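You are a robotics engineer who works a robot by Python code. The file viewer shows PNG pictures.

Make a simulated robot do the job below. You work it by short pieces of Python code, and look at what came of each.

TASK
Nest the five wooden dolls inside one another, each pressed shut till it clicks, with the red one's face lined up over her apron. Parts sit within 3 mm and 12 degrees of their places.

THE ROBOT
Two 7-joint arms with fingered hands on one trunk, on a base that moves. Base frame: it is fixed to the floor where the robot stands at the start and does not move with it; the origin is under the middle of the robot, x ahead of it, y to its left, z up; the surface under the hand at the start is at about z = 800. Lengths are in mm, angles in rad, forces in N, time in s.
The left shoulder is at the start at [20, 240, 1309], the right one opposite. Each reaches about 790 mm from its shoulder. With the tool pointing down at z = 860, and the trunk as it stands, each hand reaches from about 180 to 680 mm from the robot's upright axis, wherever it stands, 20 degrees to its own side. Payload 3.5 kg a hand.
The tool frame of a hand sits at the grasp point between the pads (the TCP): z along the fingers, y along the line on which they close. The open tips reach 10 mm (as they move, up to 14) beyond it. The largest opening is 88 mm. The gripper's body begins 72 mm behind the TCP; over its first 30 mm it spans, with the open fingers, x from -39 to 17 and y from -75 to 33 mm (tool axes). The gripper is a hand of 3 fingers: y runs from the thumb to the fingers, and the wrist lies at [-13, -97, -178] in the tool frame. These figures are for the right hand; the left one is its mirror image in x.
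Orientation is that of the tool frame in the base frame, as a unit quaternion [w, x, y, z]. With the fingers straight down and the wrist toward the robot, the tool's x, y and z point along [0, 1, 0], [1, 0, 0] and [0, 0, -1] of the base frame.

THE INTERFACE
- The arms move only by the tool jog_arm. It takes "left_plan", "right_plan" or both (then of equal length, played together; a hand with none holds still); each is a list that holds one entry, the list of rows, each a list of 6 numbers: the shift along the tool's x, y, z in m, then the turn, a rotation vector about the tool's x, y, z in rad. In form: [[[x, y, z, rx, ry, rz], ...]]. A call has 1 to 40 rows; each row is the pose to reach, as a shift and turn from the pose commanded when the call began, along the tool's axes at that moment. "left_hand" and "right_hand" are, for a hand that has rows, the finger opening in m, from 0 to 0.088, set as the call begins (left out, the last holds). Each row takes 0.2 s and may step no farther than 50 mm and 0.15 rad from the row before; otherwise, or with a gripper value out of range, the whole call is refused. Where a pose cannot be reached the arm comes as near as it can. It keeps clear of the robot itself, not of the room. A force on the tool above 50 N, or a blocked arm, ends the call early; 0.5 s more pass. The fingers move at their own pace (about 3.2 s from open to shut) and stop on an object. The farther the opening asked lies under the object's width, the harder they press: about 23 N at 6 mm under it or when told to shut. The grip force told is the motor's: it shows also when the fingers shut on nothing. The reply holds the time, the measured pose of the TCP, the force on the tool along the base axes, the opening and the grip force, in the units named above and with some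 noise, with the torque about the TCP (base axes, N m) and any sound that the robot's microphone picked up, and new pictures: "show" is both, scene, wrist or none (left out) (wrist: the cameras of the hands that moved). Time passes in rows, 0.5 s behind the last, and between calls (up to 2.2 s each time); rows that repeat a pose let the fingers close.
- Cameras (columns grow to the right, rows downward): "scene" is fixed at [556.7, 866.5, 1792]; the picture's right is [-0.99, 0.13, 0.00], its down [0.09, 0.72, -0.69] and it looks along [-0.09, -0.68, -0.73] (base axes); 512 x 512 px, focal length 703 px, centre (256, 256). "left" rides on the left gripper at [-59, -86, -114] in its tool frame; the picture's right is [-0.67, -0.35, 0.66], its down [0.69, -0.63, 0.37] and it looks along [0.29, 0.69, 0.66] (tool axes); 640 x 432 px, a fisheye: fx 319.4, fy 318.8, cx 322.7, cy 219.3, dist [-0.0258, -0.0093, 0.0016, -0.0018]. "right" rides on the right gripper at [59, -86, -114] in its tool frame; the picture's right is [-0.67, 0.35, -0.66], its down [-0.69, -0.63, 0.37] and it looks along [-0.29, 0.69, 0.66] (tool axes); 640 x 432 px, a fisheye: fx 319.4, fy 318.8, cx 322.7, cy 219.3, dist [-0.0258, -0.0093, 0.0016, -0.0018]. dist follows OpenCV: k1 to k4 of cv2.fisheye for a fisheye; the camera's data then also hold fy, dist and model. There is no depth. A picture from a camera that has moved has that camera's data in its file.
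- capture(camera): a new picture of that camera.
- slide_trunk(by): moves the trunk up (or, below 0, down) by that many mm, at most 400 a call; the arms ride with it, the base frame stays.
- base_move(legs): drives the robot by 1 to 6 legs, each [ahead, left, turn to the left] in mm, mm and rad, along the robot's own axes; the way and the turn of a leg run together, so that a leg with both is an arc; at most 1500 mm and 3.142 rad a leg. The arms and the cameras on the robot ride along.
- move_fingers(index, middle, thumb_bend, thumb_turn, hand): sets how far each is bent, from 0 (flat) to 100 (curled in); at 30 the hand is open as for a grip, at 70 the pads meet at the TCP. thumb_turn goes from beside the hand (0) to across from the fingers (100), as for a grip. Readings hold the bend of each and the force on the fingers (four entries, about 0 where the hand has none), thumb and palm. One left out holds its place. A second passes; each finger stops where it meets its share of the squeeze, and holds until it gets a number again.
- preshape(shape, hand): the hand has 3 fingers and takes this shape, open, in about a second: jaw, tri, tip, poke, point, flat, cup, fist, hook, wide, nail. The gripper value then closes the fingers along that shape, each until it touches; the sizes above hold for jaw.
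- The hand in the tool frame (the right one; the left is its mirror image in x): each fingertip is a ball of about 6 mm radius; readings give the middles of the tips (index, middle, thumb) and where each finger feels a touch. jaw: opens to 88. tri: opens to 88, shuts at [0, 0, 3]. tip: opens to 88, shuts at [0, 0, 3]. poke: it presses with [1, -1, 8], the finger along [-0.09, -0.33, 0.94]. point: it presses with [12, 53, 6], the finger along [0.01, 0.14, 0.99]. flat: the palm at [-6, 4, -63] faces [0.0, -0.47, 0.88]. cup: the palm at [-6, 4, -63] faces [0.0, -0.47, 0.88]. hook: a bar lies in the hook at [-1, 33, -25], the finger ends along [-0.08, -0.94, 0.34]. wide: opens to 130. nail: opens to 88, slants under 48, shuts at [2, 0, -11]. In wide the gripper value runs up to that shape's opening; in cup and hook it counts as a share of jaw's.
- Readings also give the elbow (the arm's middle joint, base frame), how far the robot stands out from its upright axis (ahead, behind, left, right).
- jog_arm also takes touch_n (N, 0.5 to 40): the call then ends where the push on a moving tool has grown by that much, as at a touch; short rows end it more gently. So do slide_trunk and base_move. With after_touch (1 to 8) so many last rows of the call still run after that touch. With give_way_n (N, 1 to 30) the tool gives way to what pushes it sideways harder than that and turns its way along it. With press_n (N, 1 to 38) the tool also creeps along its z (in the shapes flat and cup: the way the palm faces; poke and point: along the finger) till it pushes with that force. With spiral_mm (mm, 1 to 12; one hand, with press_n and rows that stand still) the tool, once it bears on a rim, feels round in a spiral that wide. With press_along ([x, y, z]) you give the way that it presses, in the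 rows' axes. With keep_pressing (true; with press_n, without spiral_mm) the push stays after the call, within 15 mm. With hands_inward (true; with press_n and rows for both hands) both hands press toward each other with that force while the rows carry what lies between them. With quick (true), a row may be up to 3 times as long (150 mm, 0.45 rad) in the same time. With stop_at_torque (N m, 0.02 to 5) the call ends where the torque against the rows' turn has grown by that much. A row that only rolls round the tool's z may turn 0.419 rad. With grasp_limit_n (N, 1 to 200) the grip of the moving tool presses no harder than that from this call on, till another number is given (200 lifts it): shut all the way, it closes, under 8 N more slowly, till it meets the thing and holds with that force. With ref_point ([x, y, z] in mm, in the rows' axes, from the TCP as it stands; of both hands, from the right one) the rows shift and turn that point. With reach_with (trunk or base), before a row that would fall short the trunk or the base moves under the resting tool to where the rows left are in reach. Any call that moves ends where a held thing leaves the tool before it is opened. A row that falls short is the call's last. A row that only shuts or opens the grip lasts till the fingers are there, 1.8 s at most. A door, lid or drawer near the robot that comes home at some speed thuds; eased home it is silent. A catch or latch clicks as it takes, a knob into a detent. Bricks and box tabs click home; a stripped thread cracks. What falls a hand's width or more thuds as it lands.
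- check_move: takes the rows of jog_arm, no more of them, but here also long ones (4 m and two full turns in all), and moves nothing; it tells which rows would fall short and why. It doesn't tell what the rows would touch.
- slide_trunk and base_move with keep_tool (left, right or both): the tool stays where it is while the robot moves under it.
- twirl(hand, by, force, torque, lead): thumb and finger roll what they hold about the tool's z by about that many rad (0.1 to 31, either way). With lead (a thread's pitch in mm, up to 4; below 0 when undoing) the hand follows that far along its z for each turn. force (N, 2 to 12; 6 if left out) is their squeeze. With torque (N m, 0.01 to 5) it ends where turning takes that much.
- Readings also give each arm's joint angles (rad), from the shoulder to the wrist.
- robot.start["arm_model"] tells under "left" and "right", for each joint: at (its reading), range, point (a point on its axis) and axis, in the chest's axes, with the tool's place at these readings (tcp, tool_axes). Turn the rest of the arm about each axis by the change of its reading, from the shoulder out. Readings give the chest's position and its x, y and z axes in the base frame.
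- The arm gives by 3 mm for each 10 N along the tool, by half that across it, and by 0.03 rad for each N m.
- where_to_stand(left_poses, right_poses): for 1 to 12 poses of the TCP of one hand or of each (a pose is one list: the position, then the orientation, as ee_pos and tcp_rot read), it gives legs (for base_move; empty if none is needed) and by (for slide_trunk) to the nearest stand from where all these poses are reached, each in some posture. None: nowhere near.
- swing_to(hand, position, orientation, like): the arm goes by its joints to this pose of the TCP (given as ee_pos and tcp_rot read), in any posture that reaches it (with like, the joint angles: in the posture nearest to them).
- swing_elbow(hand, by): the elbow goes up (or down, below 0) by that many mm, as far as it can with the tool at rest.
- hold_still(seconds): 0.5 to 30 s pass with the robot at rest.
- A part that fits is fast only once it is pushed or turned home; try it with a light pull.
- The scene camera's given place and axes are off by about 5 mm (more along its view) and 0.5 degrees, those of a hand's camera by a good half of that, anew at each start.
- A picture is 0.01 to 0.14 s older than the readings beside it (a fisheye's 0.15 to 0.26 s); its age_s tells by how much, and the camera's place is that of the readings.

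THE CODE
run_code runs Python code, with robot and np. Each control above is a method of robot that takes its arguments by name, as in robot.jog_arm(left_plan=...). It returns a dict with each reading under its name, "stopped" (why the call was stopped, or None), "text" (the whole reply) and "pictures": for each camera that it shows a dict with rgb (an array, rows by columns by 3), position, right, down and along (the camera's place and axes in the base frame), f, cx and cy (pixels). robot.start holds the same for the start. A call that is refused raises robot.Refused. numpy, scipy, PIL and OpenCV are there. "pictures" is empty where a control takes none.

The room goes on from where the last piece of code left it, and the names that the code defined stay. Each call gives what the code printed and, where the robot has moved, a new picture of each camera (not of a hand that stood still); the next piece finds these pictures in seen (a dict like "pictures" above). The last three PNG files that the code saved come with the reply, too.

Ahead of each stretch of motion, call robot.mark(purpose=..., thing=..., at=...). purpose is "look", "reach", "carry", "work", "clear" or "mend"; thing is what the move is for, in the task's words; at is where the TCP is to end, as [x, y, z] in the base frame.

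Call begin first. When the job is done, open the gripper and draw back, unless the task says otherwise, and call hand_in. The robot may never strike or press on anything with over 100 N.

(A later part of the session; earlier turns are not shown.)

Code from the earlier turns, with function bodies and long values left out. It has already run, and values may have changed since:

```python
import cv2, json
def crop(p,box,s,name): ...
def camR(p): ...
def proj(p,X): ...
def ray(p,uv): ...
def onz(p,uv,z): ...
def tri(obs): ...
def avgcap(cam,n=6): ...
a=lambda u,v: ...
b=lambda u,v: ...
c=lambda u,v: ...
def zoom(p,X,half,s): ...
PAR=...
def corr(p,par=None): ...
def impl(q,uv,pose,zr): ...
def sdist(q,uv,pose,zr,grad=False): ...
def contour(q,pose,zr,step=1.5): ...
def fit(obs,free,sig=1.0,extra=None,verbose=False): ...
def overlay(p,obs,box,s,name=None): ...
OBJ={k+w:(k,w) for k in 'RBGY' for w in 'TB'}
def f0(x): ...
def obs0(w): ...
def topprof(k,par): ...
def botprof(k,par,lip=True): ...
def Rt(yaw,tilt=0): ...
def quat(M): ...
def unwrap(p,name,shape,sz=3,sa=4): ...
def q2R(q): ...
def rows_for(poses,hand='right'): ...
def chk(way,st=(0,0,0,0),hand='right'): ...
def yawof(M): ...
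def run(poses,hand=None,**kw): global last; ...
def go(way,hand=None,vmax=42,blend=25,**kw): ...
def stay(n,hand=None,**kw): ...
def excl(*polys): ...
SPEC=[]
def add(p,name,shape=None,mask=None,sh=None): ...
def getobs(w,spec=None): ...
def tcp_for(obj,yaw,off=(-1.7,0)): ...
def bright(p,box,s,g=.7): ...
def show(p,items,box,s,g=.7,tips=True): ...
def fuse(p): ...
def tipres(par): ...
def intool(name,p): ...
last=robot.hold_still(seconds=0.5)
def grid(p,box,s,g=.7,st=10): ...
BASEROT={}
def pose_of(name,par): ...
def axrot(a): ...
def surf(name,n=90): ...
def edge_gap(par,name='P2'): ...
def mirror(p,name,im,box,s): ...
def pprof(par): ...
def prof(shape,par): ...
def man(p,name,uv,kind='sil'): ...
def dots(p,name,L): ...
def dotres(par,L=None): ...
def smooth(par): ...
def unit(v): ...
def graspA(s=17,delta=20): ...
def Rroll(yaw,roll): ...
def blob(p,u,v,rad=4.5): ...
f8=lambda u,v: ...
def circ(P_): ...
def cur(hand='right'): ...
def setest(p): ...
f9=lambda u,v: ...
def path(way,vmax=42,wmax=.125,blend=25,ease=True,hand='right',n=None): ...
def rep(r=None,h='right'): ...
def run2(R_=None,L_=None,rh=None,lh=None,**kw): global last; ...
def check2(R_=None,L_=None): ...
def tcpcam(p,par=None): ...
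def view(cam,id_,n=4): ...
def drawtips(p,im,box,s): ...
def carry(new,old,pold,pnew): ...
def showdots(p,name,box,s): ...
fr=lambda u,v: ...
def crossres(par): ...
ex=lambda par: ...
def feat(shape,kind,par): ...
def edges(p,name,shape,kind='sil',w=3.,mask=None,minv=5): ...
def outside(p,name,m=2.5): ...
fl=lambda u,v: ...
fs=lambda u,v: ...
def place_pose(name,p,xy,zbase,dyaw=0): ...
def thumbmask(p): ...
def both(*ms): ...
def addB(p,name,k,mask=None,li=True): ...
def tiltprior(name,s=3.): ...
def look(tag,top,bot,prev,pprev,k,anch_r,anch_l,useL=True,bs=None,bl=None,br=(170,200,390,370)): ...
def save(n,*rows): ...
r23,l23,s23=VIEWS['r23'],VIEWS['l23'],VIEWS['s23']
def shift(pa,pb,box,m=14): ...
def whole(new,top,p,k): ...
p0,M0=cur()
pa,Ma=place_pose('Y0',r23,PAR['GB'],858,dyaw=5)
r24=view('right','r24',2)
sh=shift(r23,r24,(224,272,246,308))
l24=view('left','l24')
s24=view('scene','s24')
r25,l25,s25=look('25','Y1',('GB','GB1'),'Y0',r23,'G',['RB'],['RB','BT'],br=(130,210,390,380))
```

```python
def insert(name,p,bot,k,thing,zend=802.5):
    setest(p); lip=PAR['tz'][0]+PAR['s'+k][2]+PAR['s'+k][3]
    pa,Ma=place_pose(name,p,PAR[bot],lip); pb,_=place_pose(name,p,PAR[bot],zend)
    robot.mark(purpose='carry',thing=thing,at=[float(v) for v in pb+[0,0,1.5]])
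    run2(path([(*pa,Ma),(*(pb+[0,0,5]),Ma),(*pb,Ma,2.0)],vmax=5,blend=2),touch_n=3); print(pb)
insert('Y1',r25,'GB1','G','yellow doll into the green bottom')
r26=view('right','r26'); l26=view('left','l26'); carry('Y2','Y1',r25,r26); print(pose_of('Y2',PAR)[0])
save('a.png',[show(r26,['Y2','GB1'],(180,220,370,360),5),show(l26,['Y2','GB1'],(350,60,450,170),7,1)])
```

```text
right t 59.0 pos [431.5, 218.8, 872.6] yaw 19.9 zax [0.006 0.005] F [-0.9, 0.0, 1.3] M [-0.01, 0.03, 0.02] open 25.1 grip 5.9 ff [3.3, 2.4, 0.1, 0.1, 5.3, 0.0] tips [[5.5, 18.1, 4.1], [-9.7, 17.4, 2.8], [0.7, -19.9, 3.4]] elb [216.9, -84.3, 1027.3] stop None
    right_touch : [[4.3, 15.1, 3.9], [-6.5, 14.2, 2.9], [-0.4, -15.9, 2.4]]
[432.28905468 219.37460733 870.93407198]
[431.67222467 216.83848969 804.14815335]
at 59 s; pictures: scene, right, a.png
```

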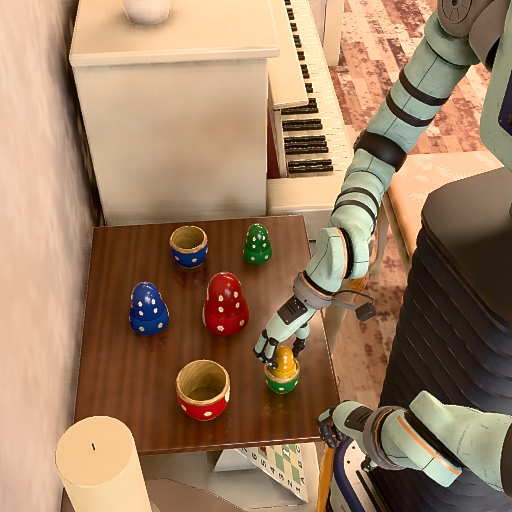

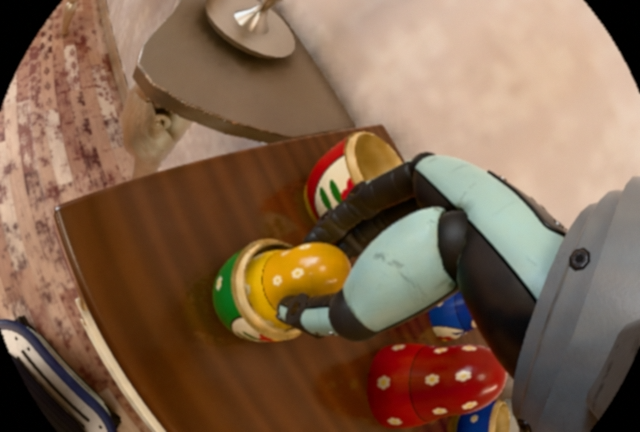

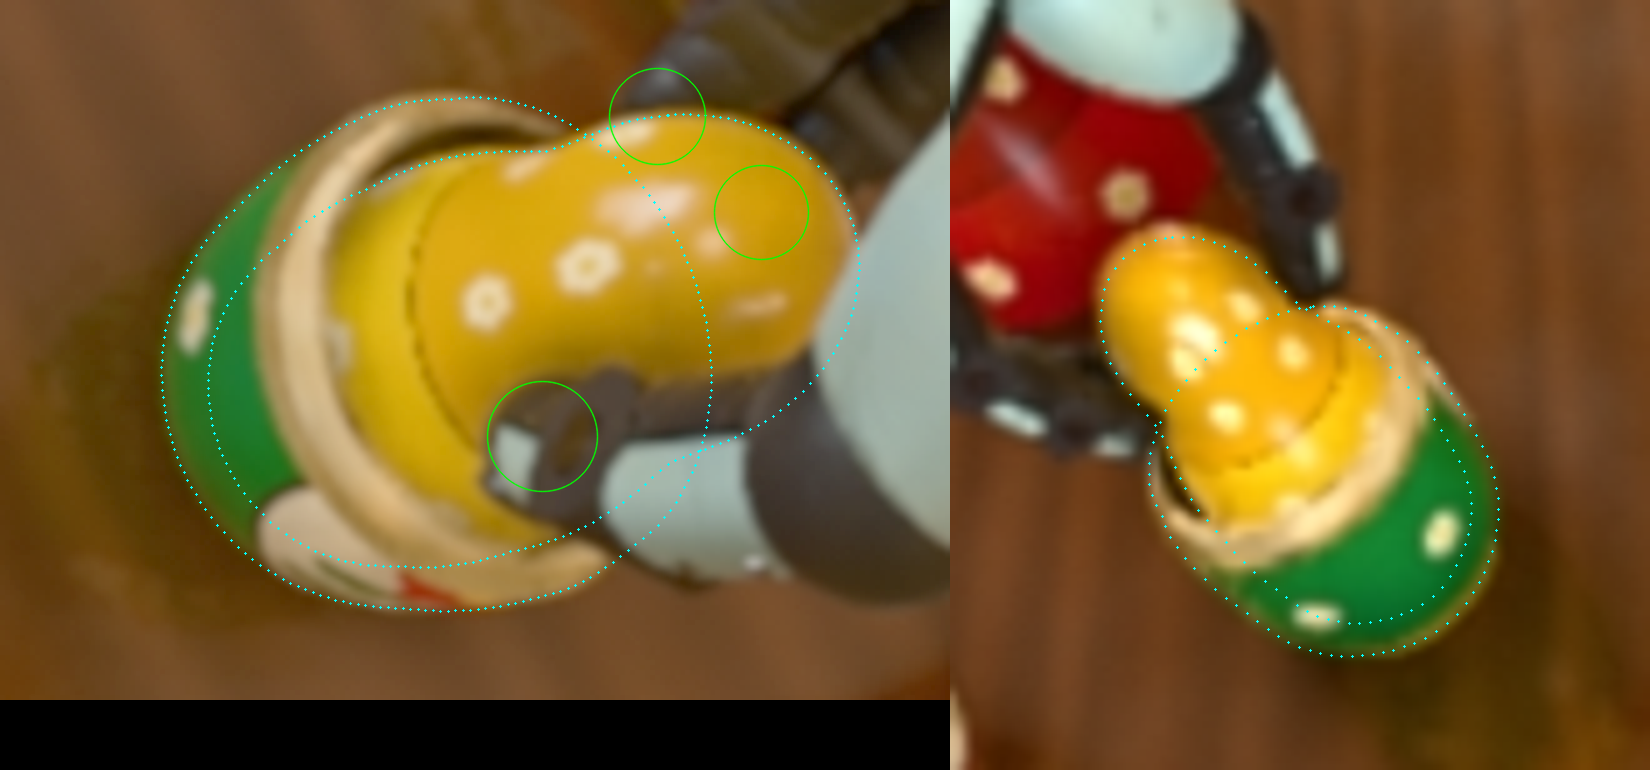

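```python
p0,M0=cur(); t=tcp_for(PAR['GT'],0,(-1.3,-1.0))
PR=[(p0,M0)]*2+path([(p0[0],p0[1],918,M0,24),(405,70,938,10),(t[0],t[1],905,0),(t[0],t[1],848.5,0,20)],vmax=40,blend=20)
def pregrasp(tag,name,anch):
    r_=view('right','r'+tag); n1=len(SPEC); add(r_,name,mask=thumbmask(r_))
    for n in anch: add(r_,n,mask=both(thumbmask(r_),outside(r_,name)))
    for w in (5,2.5,1.5): O=getobs(w,SPEC[n1:]); fit(O,['v_r'+tag],verbose=w==1.5)
    print(intool(name,r_)); overlay(r_,O,(0,0,440,400),3,'a.png'); return r_
if check2(PR):
    robot.mark(purpose='reach',thing='green top',at=[float(t[0]),float(t[1]),848.5])
    run2(PR,rh=56)
    r27=pregrasp('27','GT',['RT'])
```

```text
every row is in reach
right t 63.8 pos [433.4, -80.2, 847.2] yaw 0.5 zax [-0.007 -0.001] F [-0.1, 0.9, 0.4] M [0.0, -0.03, 0.0] open 57.6 grip 0.0 ff [0.1, 0.0, 0.0, 0.0, 0.1, 0.0] tips [[4.8, 32.6, 4.0], [-10.6, 33.6, 3.3], [0.0, -34.7, 2.9]] elb [109.5, -261.7, 1086.1] stop None
median res 0.227 n 306
v_r27 [-0.75 -1.16  0.77 -1.6  -0.12  2.04] +- [0.19 0.21 0.23 0.99 1.08 0.73]
(array([-1.06220424, -1.32514869, 47.01213161]), array([-0.0023602 , -0.00637504, -0.99997689]))
at 64 s; pictures: scene, right, a.png
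```

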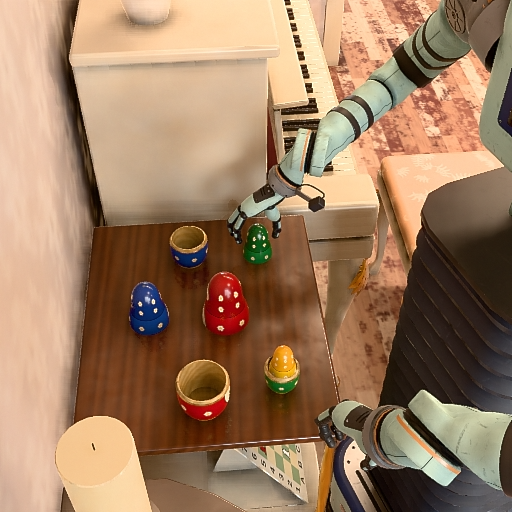

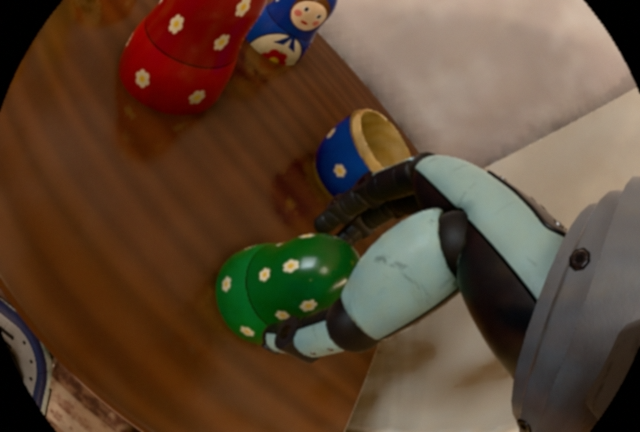

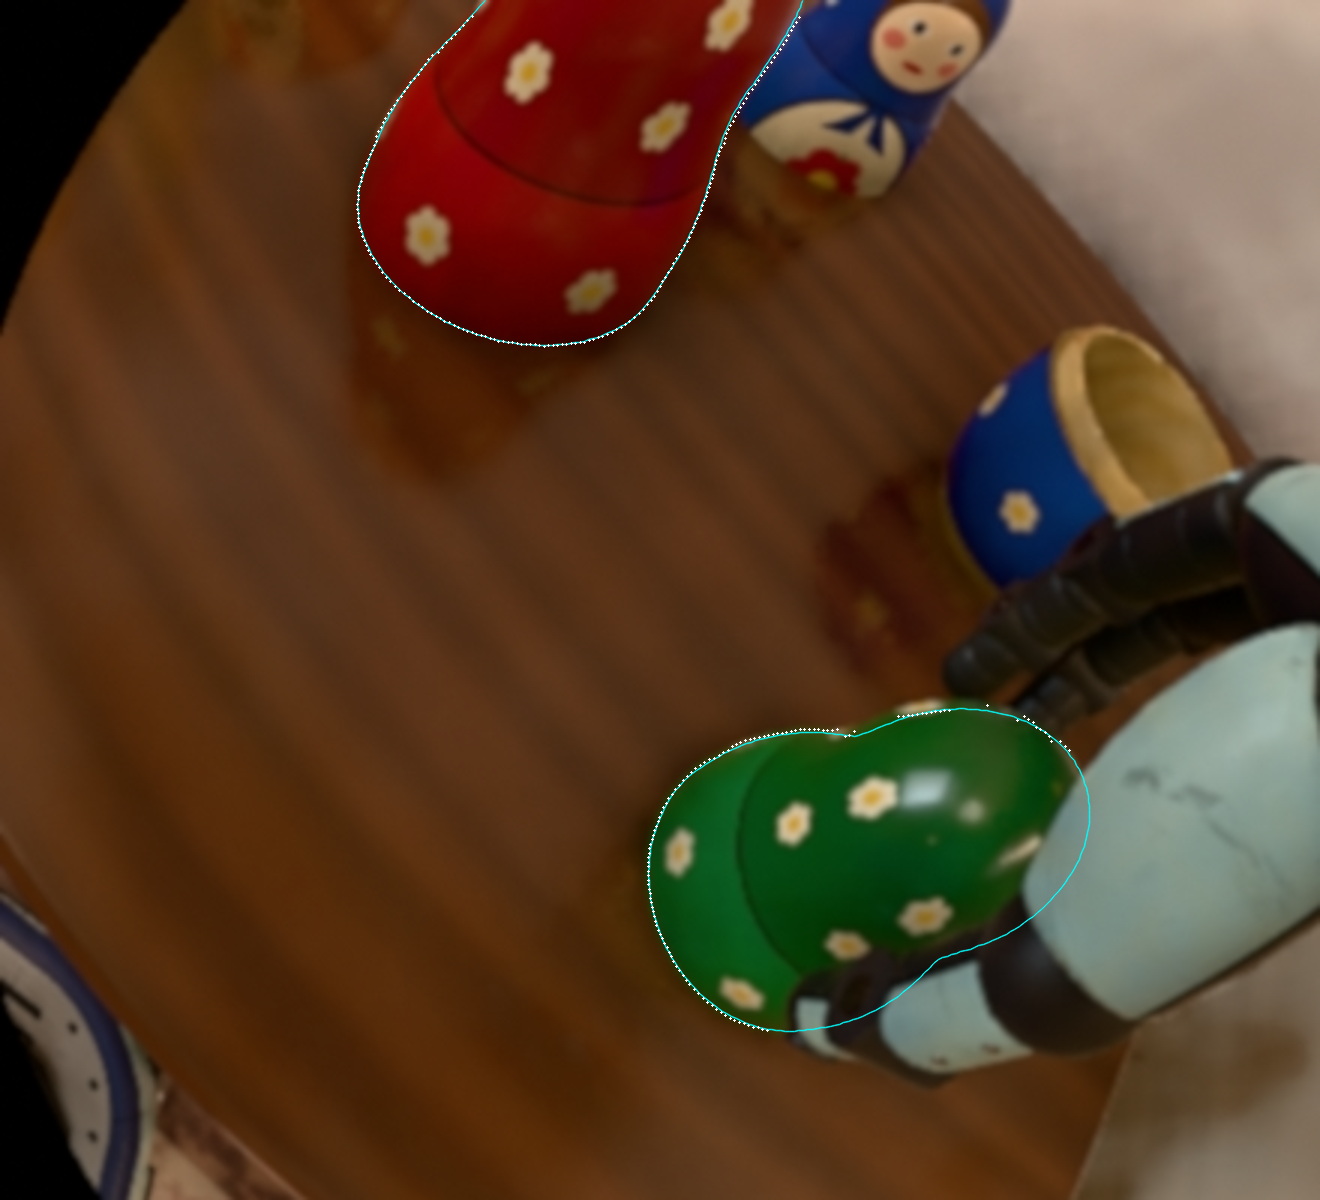

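```python
PAR['sG'][5]=.5; PAR['sB'][5]=.6
p0,M0=cur(); run2([(p0,M0)]*6,rh=31,grasp_limit_n=10)
def postgrasp(tag,name,new,anch):
    r_=view('right','r'+tag); PAR[new]=PAR[name].copy(); n1=len(SPEC); add(r_,new,OBJ[name],mask=thumbmask(r_))
    for n in anch: add(r_,n,mask=both(thumbmask(r_),outside(r_,name)))
    for w in (4,2.5,1.5): O=getobs(w,SPEC[n1:]); fit(O,['v_r'+tag,new])
    print(intool(new,r_)[0]); setest(r_); return r_
def gripok(fmin=4):
    f=last['right_finger forces']; return min(f[:2])>.8 and f[4]>fmin
r28=postgrasp('28','GT','GT1',['RT']); off=intool('GT1',r28)[0]
if gripok() and abs(off[0]+1.3)<2.2:
    p0,M0=cur(); pa,Ma=place_pose('GT1',r28,PAR['GB1'],903,dyaw=20)
    PR=path([(p0[0]-6,p0[1]+6,905,M0,28),(398,70,960,10),(*pa,Ma,32)],vmax=38)
    if check2(PR):
        robot.mark(purpose='carry',thing='green top onto the green bottom',at=[float(pa[0]),float(pa[1]),890])
        run2(PR)
        r29,l29,s29=look('29','GT2',('GB1','GB2'),'GT1',r28,'G',['RT'],['RB'],br=(130,210,390,380))
```

```text
right t 65.7 pos [433.3, -80.2, 847.3] yaw 0.5 zax [-0.007 -0.001] F [-0.2, -0.8, 0.4] M [0.05, -0.04, 0.01] open 33.8 grip 10.5 ff [5.7, 3.5, 0.0, 0.1, 9.2, 0.0] tips [[6.1, 21.9, 2.9], [-9.1, 22.9, 3.4], [-0.3, -25.3, 1.9]] elb [109.5, -261.7, 1086.1] stop None
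    right_mean force : [-0.3, -0.03, 0.14]
    right_touch : [[3.8, 18.0, 2.9], [-8.3, 17.6, 3.8], [-1.3, -20.7, 2.2]]
[-1.06247314 -1.09397186 47.02428765]
every row is in reach
right t 68.8 pos [432.3, 219.4, 949.6] yaw 20.0 zax [-0.004 -0.002] F [-0.5, 0.0, -0.9] M [0.02, 0.02, 0.04] open 33.7 grip 9.7 ff [5.8, 3.5, 0.0, 0.1, 9.1, 0.1] tips [[6.1, 21.9, 2.9], [-9.1, 22.9, 3.4], [-0.3, -25.3, 1.9]] elb [225.7, -69.2, 1029.8] stop None
    right_touch : [[5.1, 18.8, 3.0], [-8.3, 18.4, 3.5], [-1.6, -20.3, 3.6]]
median res 0.316 n 924
v_r29 [ 0.28 -0.41 -0.2  -0.15  0.51 -0.3 ] +- [0.29 0.33 0.38 1.02 1.04 0.97]
v_l29 [ 0.03  0.27 -0.41 -0.01  0.45  0.07] +- [0.45 0.51 0.49 1.06 0.96 1.04]
GT2 [432.11 217.32 903.75   1.38  -1.09] +- [0.21 0.25 0.28 0.54 0.52]
GB2 [432.4  217.81] +- [0.17 0.21]
offset [-0.29 -0.48] z over table 102.93 over seat 61.01 axis [-0.009 -0.015  1.   ] in tool [array([-0.499, -1.057, 45.9  ]), array([-0.016, -0.018, -1.   ])]
at 69 s; pictures: scene, right, a.png
```

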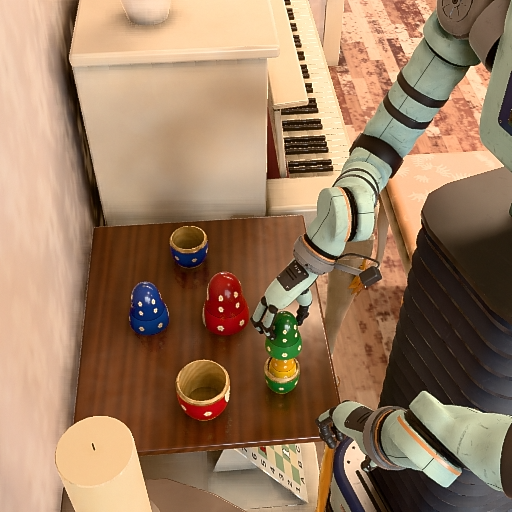

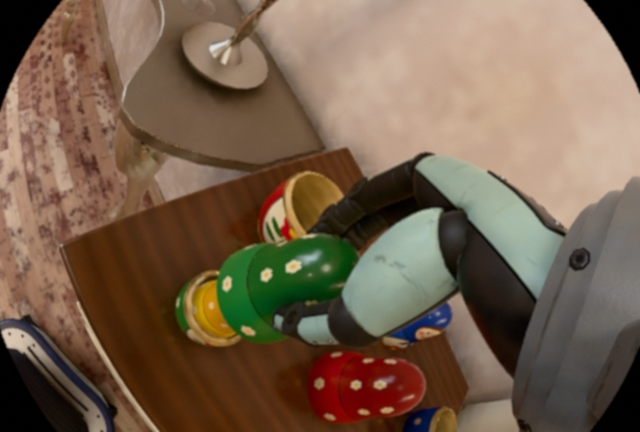

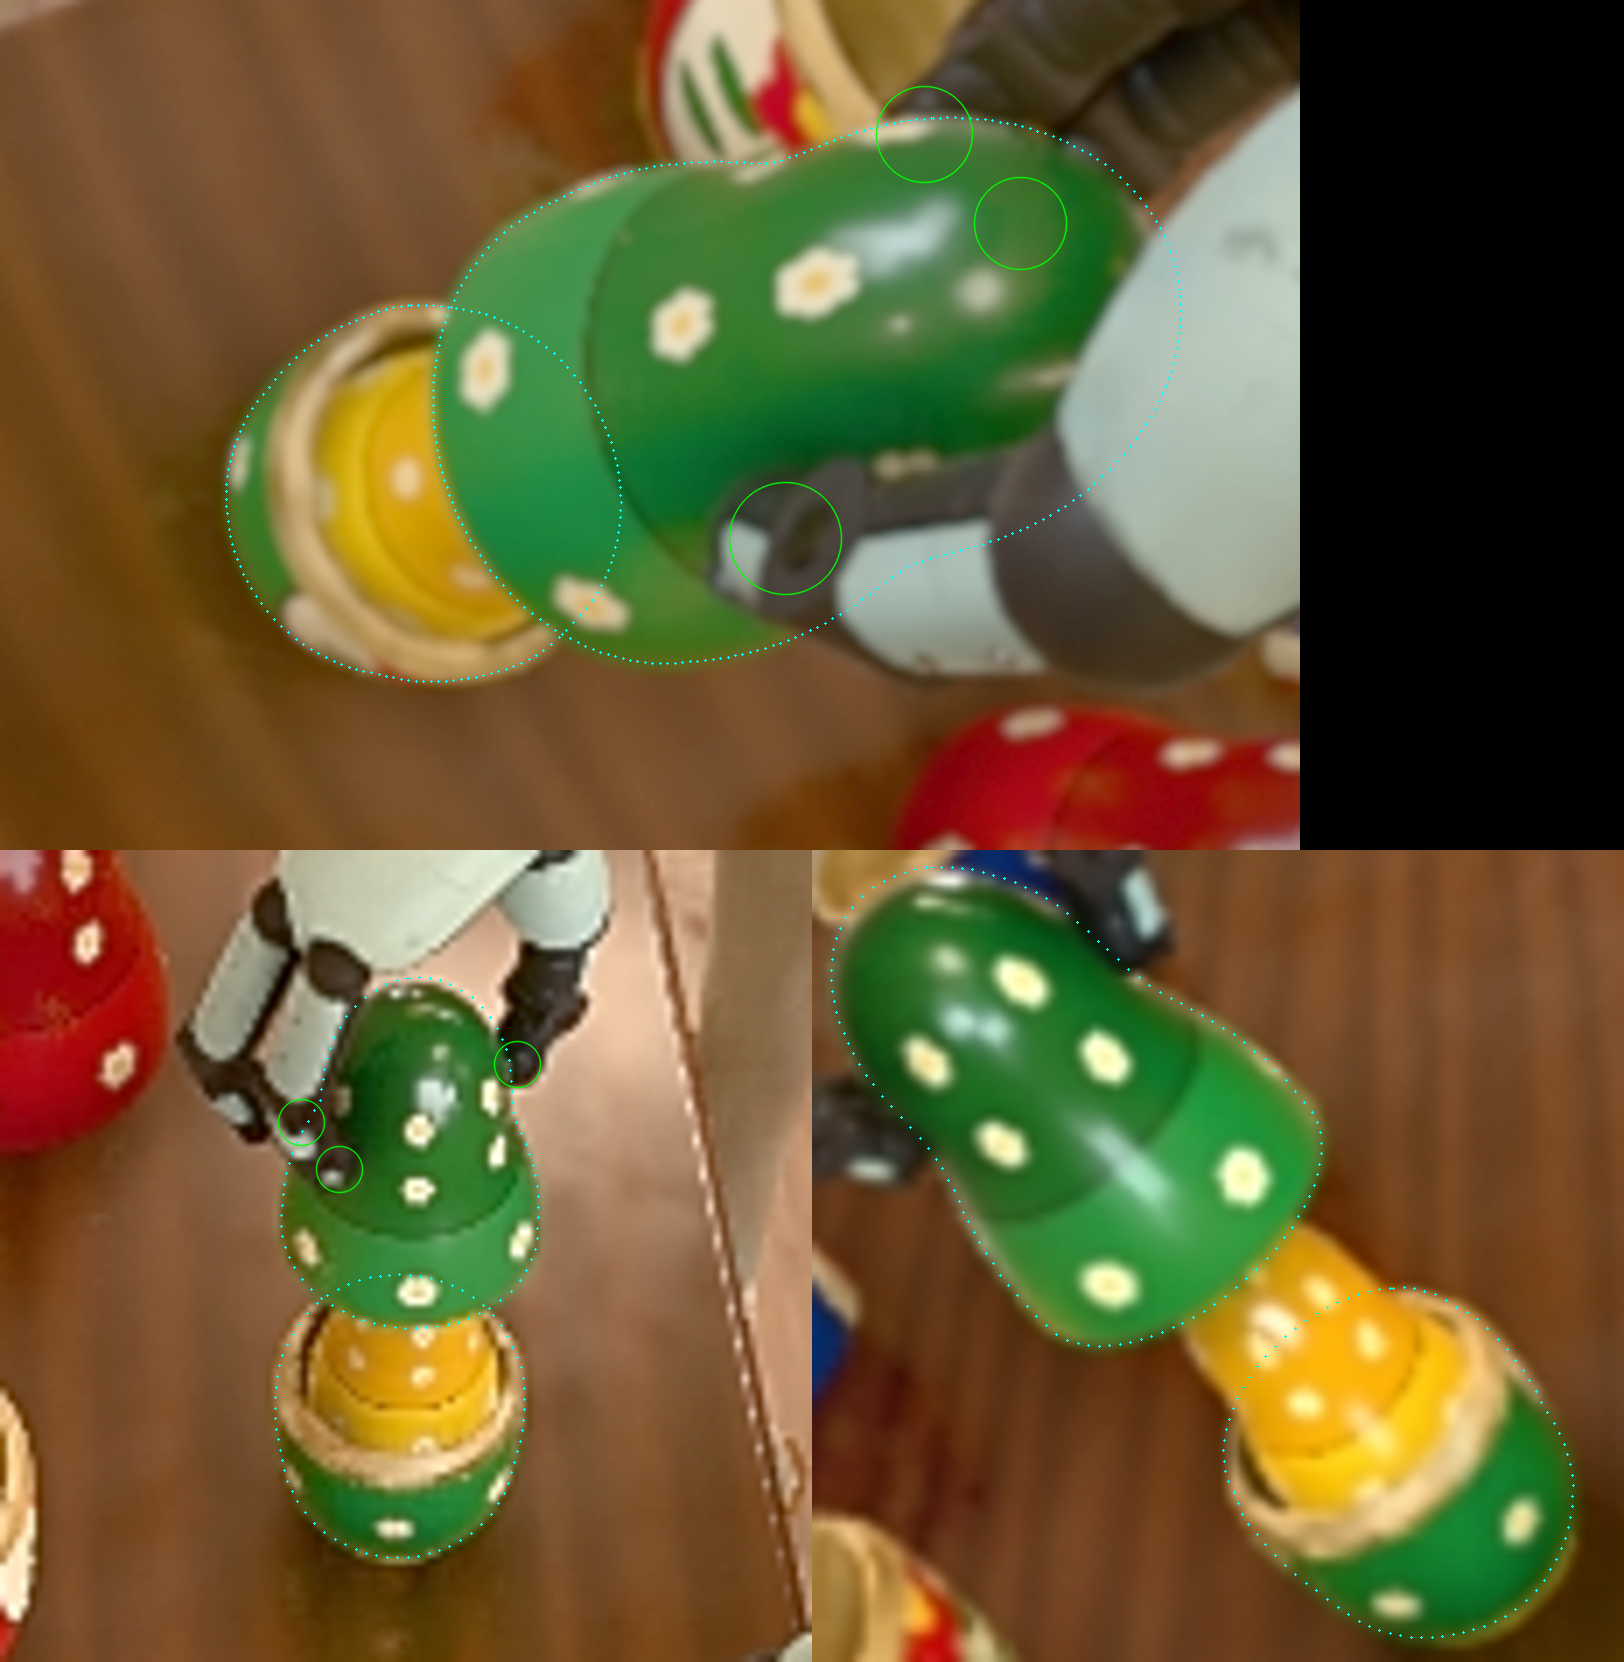

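```python
print(shift(r28,r29,(220,255,305,295)))
G=[s for s in SPEC if s[1] in('GT','GT1','GT2','GB','GB2')]
for w in (2.5,1.5): fit(getobs(w,G),['sG','GT2','GT1'],verbose=w==1.5)
print(intool('GT2',r29),intool('GT1',r28))
def lower(name,p,bot,k,over=4):
    setest(p); lip=PAR['tz'][0]+PAR['s'+k][2]+PAR['s'+k][3]; pa,Ma=place_pose(name,p,PAR[bot],lip+over); p0=cur()[0]
    run2(path([(pa[0],pa[1],p0[2]-14,Ma),(*pa,Ma)],vmax=14,blend=4))
lower('GT2',r29,'GB2','G')
r30,l30,s30=look('30','GT3',('GB2','GB2'),'GT2',r29,'G',['RT'],['RB'],br=(130,210,390,380))
```

```text
(0, 0, 0.96)
median res 0.281 n 3153
sG [28.34 74.59 42.05  6.22  2.22  0.51] +- [0.03 0.14 0.09 0.17 0.13 0.08]
GT2 [432.13 217.2  903.79   1.08  -0.93] +- [0.14 0.13 0.18 0.52 0.45]
GT1 [432.7  -82.14] +- [0.09 0.09]
(array([-0.6220475 , -1.08210314, 45.86278321]), array([-0.01306076, -0.01657073, -0.99977739])) (array([-1.05126984, -0.97559267, 47.02347422]), array([-0.00230877, -0.0066527 , -0.99997521]))
right t 70.3 pos [433.5, 220.7, 900.8] yaw 20.0 zax [-0.011 -0.016] F [-0.3, 0.8, 0.4] M [-0.03, -0.02, 0.01] open 33.7 grip 10.2 ff [5.7, 3.6, 0.0, 0.0, 9.1, 0.0] tips [[6.1, 21.9, 2.9], [-9.1, 22.9, 3.4], [-0.3, -25.3, 1.9]] elb [226.4, -79.6, 1030.1] stop None
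    right_touch : [[4.8, 17.8, 2.7], [-8.0, 18.4, 4.8], [-0.9, -20.6, 2.7]]
median res 0.332 n 868
v_r30 [ 0.15 -0.29  1.01 -0.08  0.8  -1.04] +- [0.28 0.33 0.38 1.05 1.07 0.96]
v_l30 [-0.46  0.38 -0.33  0.26 -0.4  -0.43] +- [0.47 0.52 0.51 1.07 1.01 1.04]
GT3 [ 4.3291e+02  2.1848e+02  8.5568e+02 -4.1000e-01  8.0000e-02] +- [0.21 0.26 0.33 0.5  0.52]
GB2 [432.18 217.93] +- [0.18 0.22]
offset [0.73 0.56] z over table 54.86 over seat 12.81 axis [0.001 0.002 1.   ] in tool [array([-0.765, -0.963, 45.964]), array([-0.009, -0.017, -1.   ])]
at 70 s; pictures: scene, right, a.png
```

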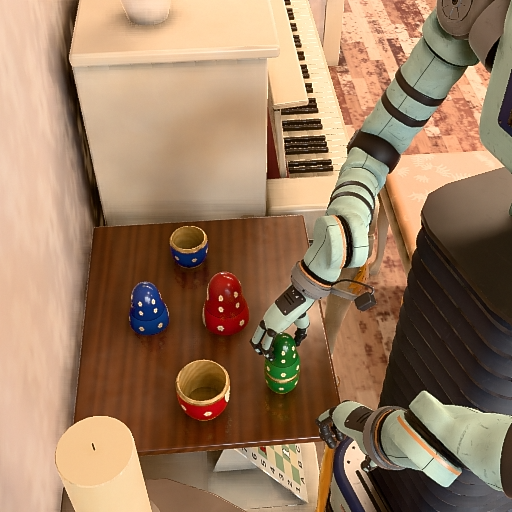

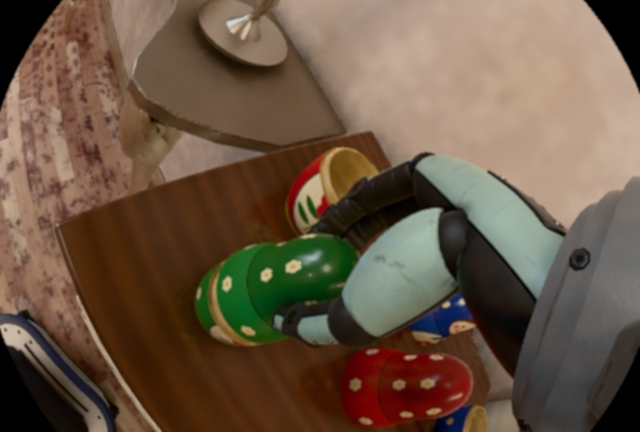

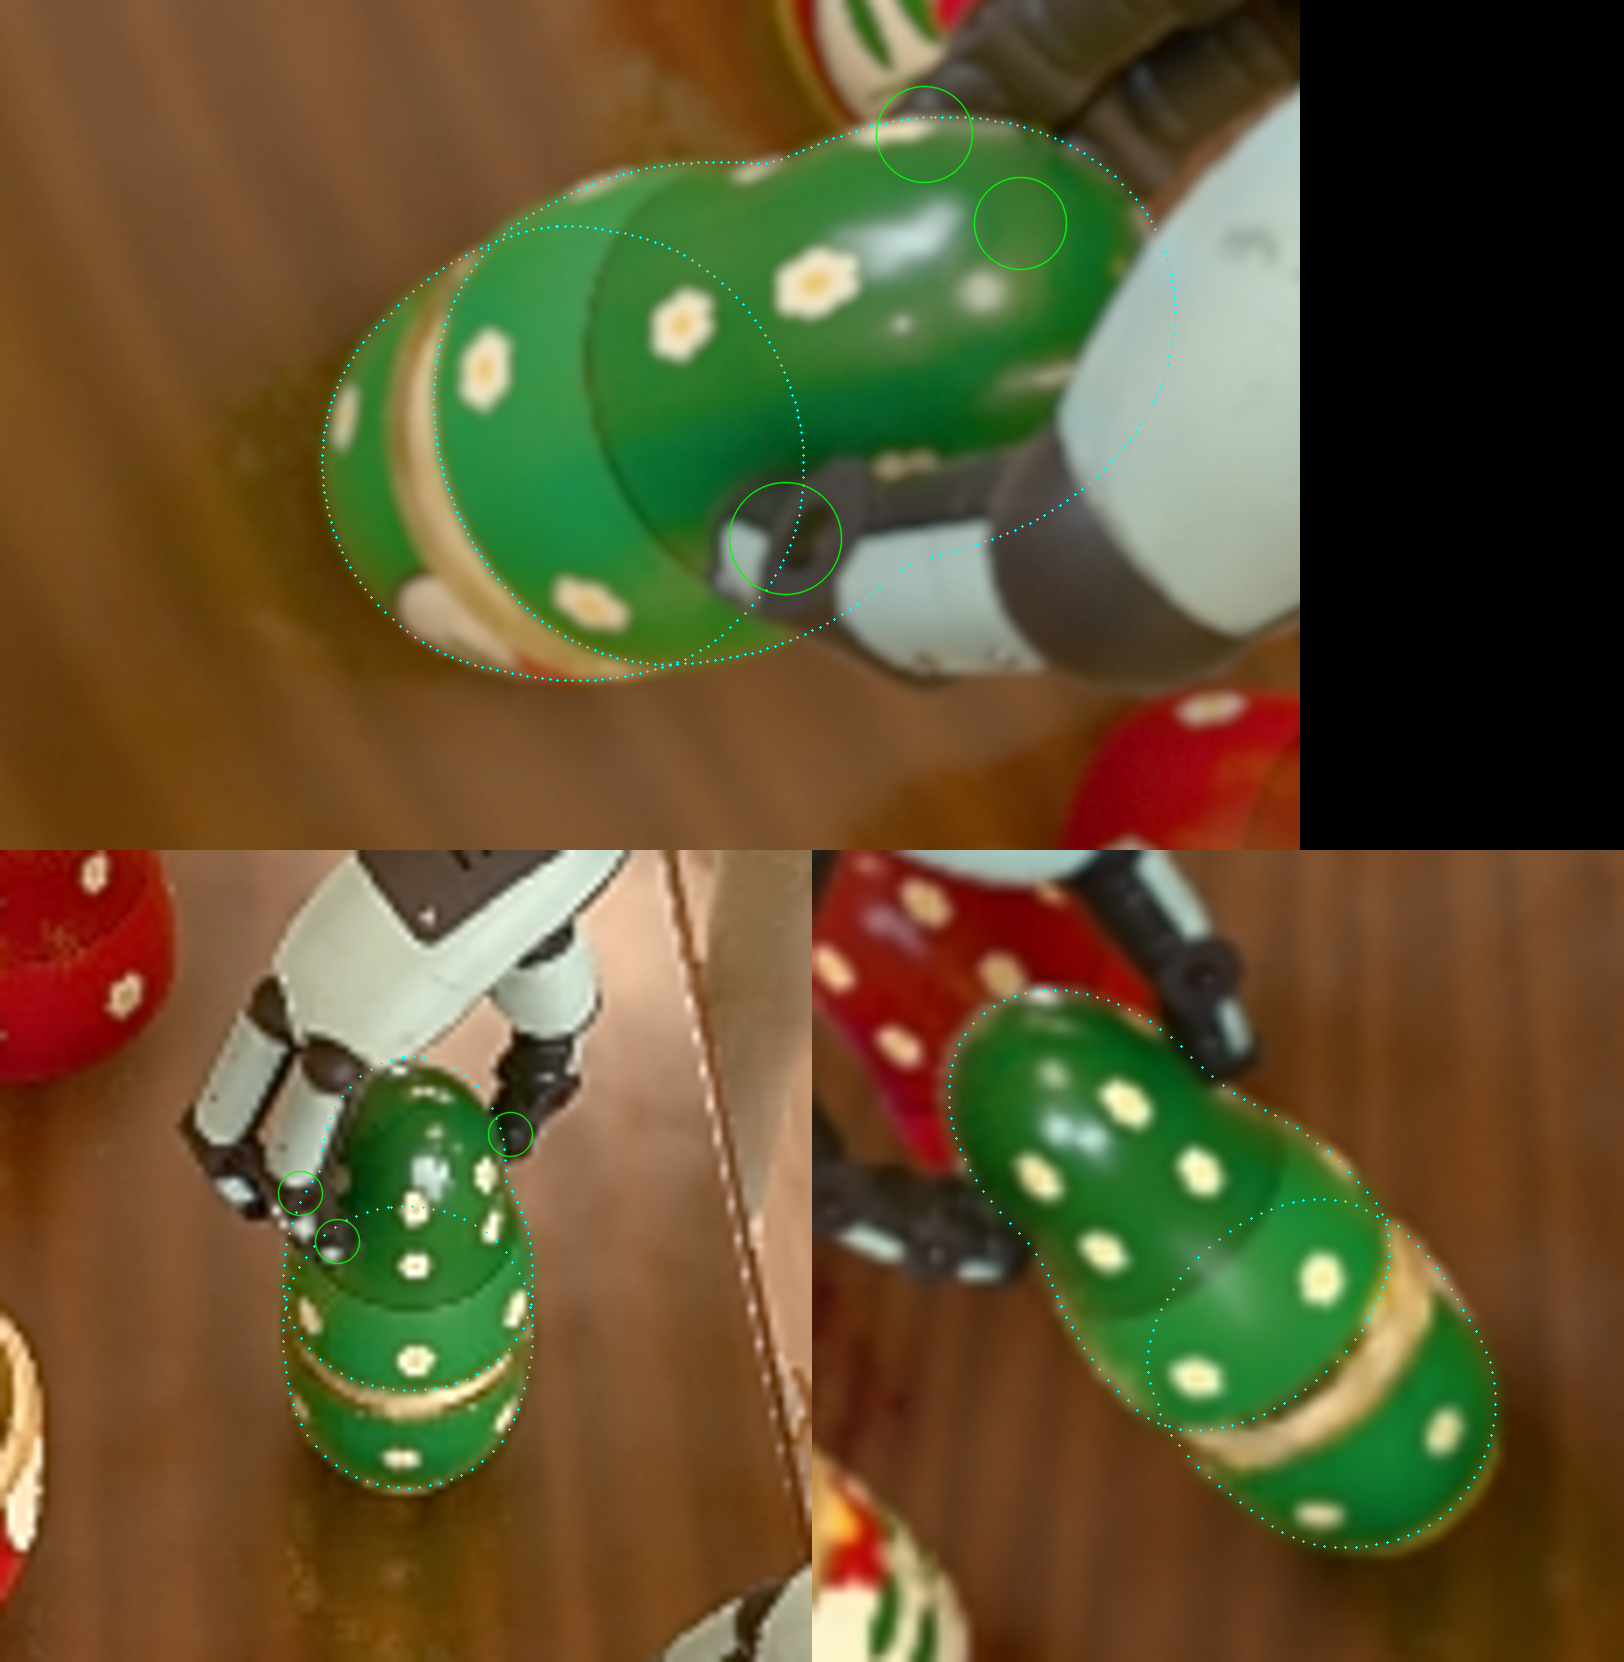

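```python
def press(name,p,bot,k,thing,extra=2.5,tn=8):
    setest(p); p0,M0=cur(); o=pose_of(name,PAR)[0]; d=np.r_[PAR[bot][:2]-o[:2],0]; h=o[2]-PAR['tz'][0]-PAR['s'+k][2]
    robot.mark(purpose='work',thing=thing,at=[float(v) for v in p0+d+[0,0,-h]])
    n=int(np.ceil((h+extra)/1.6)); zs=(h+extra)*(np.arange(1,n+1)/n)**.85
    run2([(p0+d+[0,0,-z],M0) for z in zs],touch_n=tn)
press('GT3',r30,'GB2','G','green doll, pressed shut')
r31,l31,s31=look('31','GT4',('GB2','GB3'),'GT3',r30,'G',['RT'],['RB'],br=(160,210,380,370))
```

```text
right t 72.5 pos [433.7, 220.1, 887.3] yaw 19.9 zax [-0.01  -0.015] F [-0.8, -0.1, 6.1] M [-0.02, -0.04, 0.0] open 33.9 grip 9.9 ff [6.1, 4.1, 0.1, 0.0, 10.3, 0.1] tips [[6.1, 21.9, 2.9], [-9.1, 22.9, 3.4], [-0.3, -25.3, 1.9]] elb [226.0, -78.5, 1029.5] stop None
    right_touch : [[3.6, 18.2, 3.7], [-7.9, 18.3, 3.6], [-0.9, -22.7, 4.2]]
    heard : snap
median res 0.271 n 688
v_r31 [ 0.09 -0.28  0.33 -0.32  0.17 -0.05] +- [0.29 0.36 0.39 1.07 1.1  0.98]
v_l31 [-0.07  0.3  -0.48  0.22 -0.15 -0.33] +- [0.49 0.53 0.52 1.07 1.02 1.05]
GT4 [ 4.3283e+02  2.1809e+02  8.4210e+02 -5.8000e-01 -5.5000e-01] +- [0.23 0.3  0.34 0.51 0.51]
GB3 [432.45 217.79] +- [0.2  0.26]
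offset [0.38 0.29] z over table 41.28 over seat -0.77 axis [-0.008  0.003  1.   ] in tool [array([-1.091, -0.61 , 45.826]), array([-0.003, -0.022, -1.   ])]
at 73 s; pictures: scene, right, a.png
```

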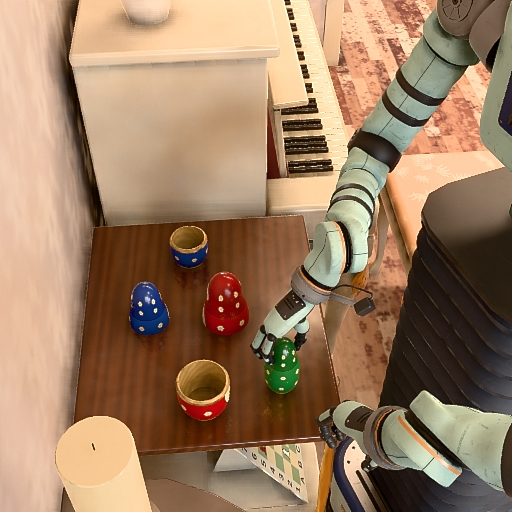

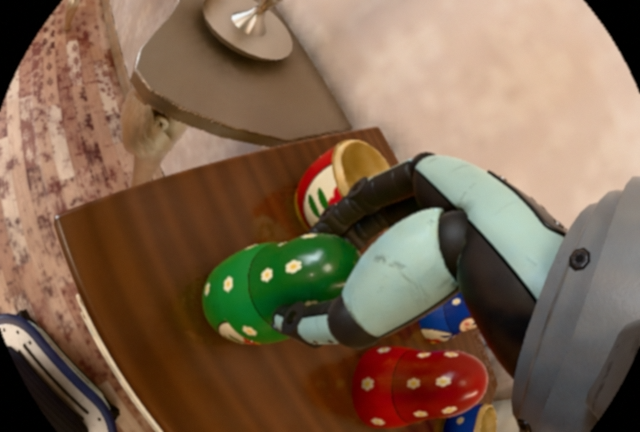

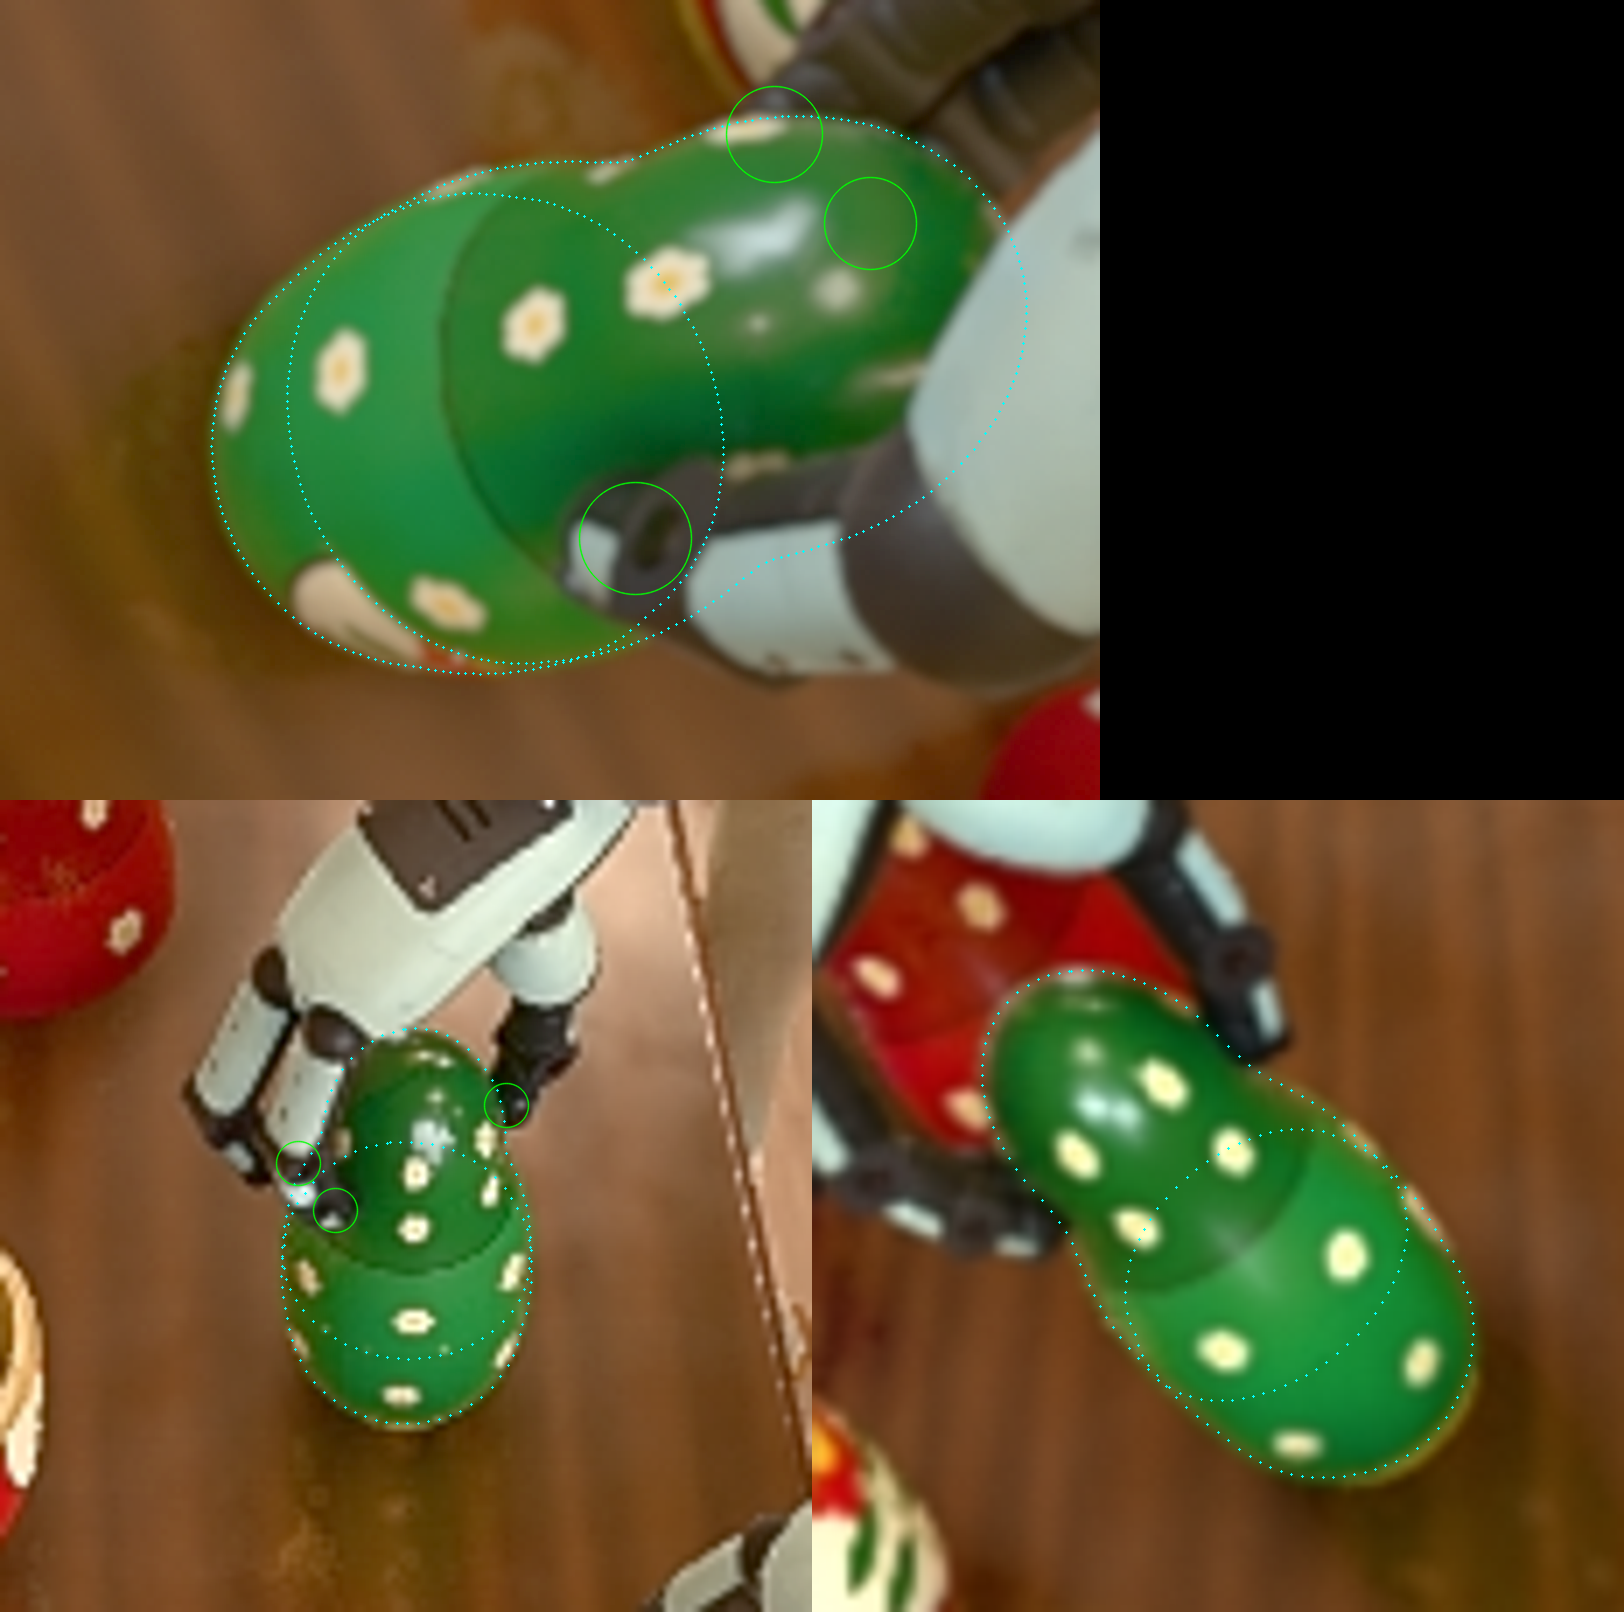

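```python
PAR['sG'][2]=41.8
whole('G0','GT4',r31,'G'); p0,M0=cur()
pa,Ma=place_pose('G0',r31,PAR['BB'],867,dyaw=-32)
robot.mark(purpose='work',thing='green doll, light pull to check the fit',at=[float(v) for v in p0+[0,0,9]])
run2(path([(*(p0+[0,0,11]),M0)],vmax=8))
r32=view('right','r32',2); sh=shift(r31,r32,(218,320,244,338)); sh2=shift(r31,r32,(220,255,305,295)); print(sh,sh2)
if max(abs(sh[0]),abs(sh[1]))<=2 and sh[2]>.85:
    PR=path([(p0[0]-4,p0[1]-30,945,M0,32),(412,55,962,5),(470,-48,964,-7),(*pa,Ma,30)],vmax=36,blend=35)
    if check2(PR):
        robot.mark(purpose='carry',thing='green doll into the blue bottom',at=[float(pa[0]),float(pa[1]),892])
        run2(PR)
        r33,l33,s33=look('33','G1',('BB','BB1'),'G0',r31,'B',['BT'],[],useL=False,br=(110,200,390,380))
```

```text
right t 73.6 pos [433.5, 219.2, 895.6] yaw 19.9 zax [-0.014 -0.017] F [-0.1, -0.1, -0.9] M [0.01, 0.01, -0.02] open 33.8 grip 10.2 ff [5.8, 3.4, 0.0, 0.0, 8.9, 0.0] tips [[6.1, 21.9, 2.9], [-9.1, 22.9, 3.4], [-0.3, -25.3, 1.9]] elb [224.5, -82.9, 1030.6] stop None
    right_touch : [[4.2, 18.7, 3.4], [-7.8, 17.7, 4.4], [-1.0, -21.0, 3.0]]
(-1, 1, 0.98) (-1, 0, 0.99)
every row is in reach
right t 76.8 pos [565.8, -83.3, 954.2] yaw -11.6 zax [-0.019  0.008] F [0.4, 0.0, -0.4] M [-0.02, -0.01, 0.0] open 33.8 grip 9.9 ff [5.8, 3.3, 0.0, 0.0, 9.0, 0.0] tips [[6.1, 21.9, 2.9], [-9.1, 22.9, 3.4], [-0.3, -25.3, 1.9]] elb [223.1, -218.4, 1080.2] stop None
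    right_touch : [[4.2, 18.6, 2.6], [-7.9, 18.7, 3.1], [-1.0, -21.0, 2.8]]
median res 0.271 n 664
v_r33 [-0.44 -0.44 -1.08  0.49  0.65  0.09] +- [0.32 0.32 0.36 1.08 1.07 1.03]
G1 [562.63 -82.64 864.79   1.1    1.93] +- [0.25 0.25 0.48 0.38 0.49]
BB1 [562.86 -84.51] +- [0.21 0.2 ]
offset [-0.23  1.88] z over table 63.97 over seat 13.16 axis [ 0.013 -0.022  1.   ] in tool [array([ 0.107, -1.387, 88.382]), array([-0.014, -0.004, -1.   ])]
at 77 s; pictures: scene, right, a.png
```

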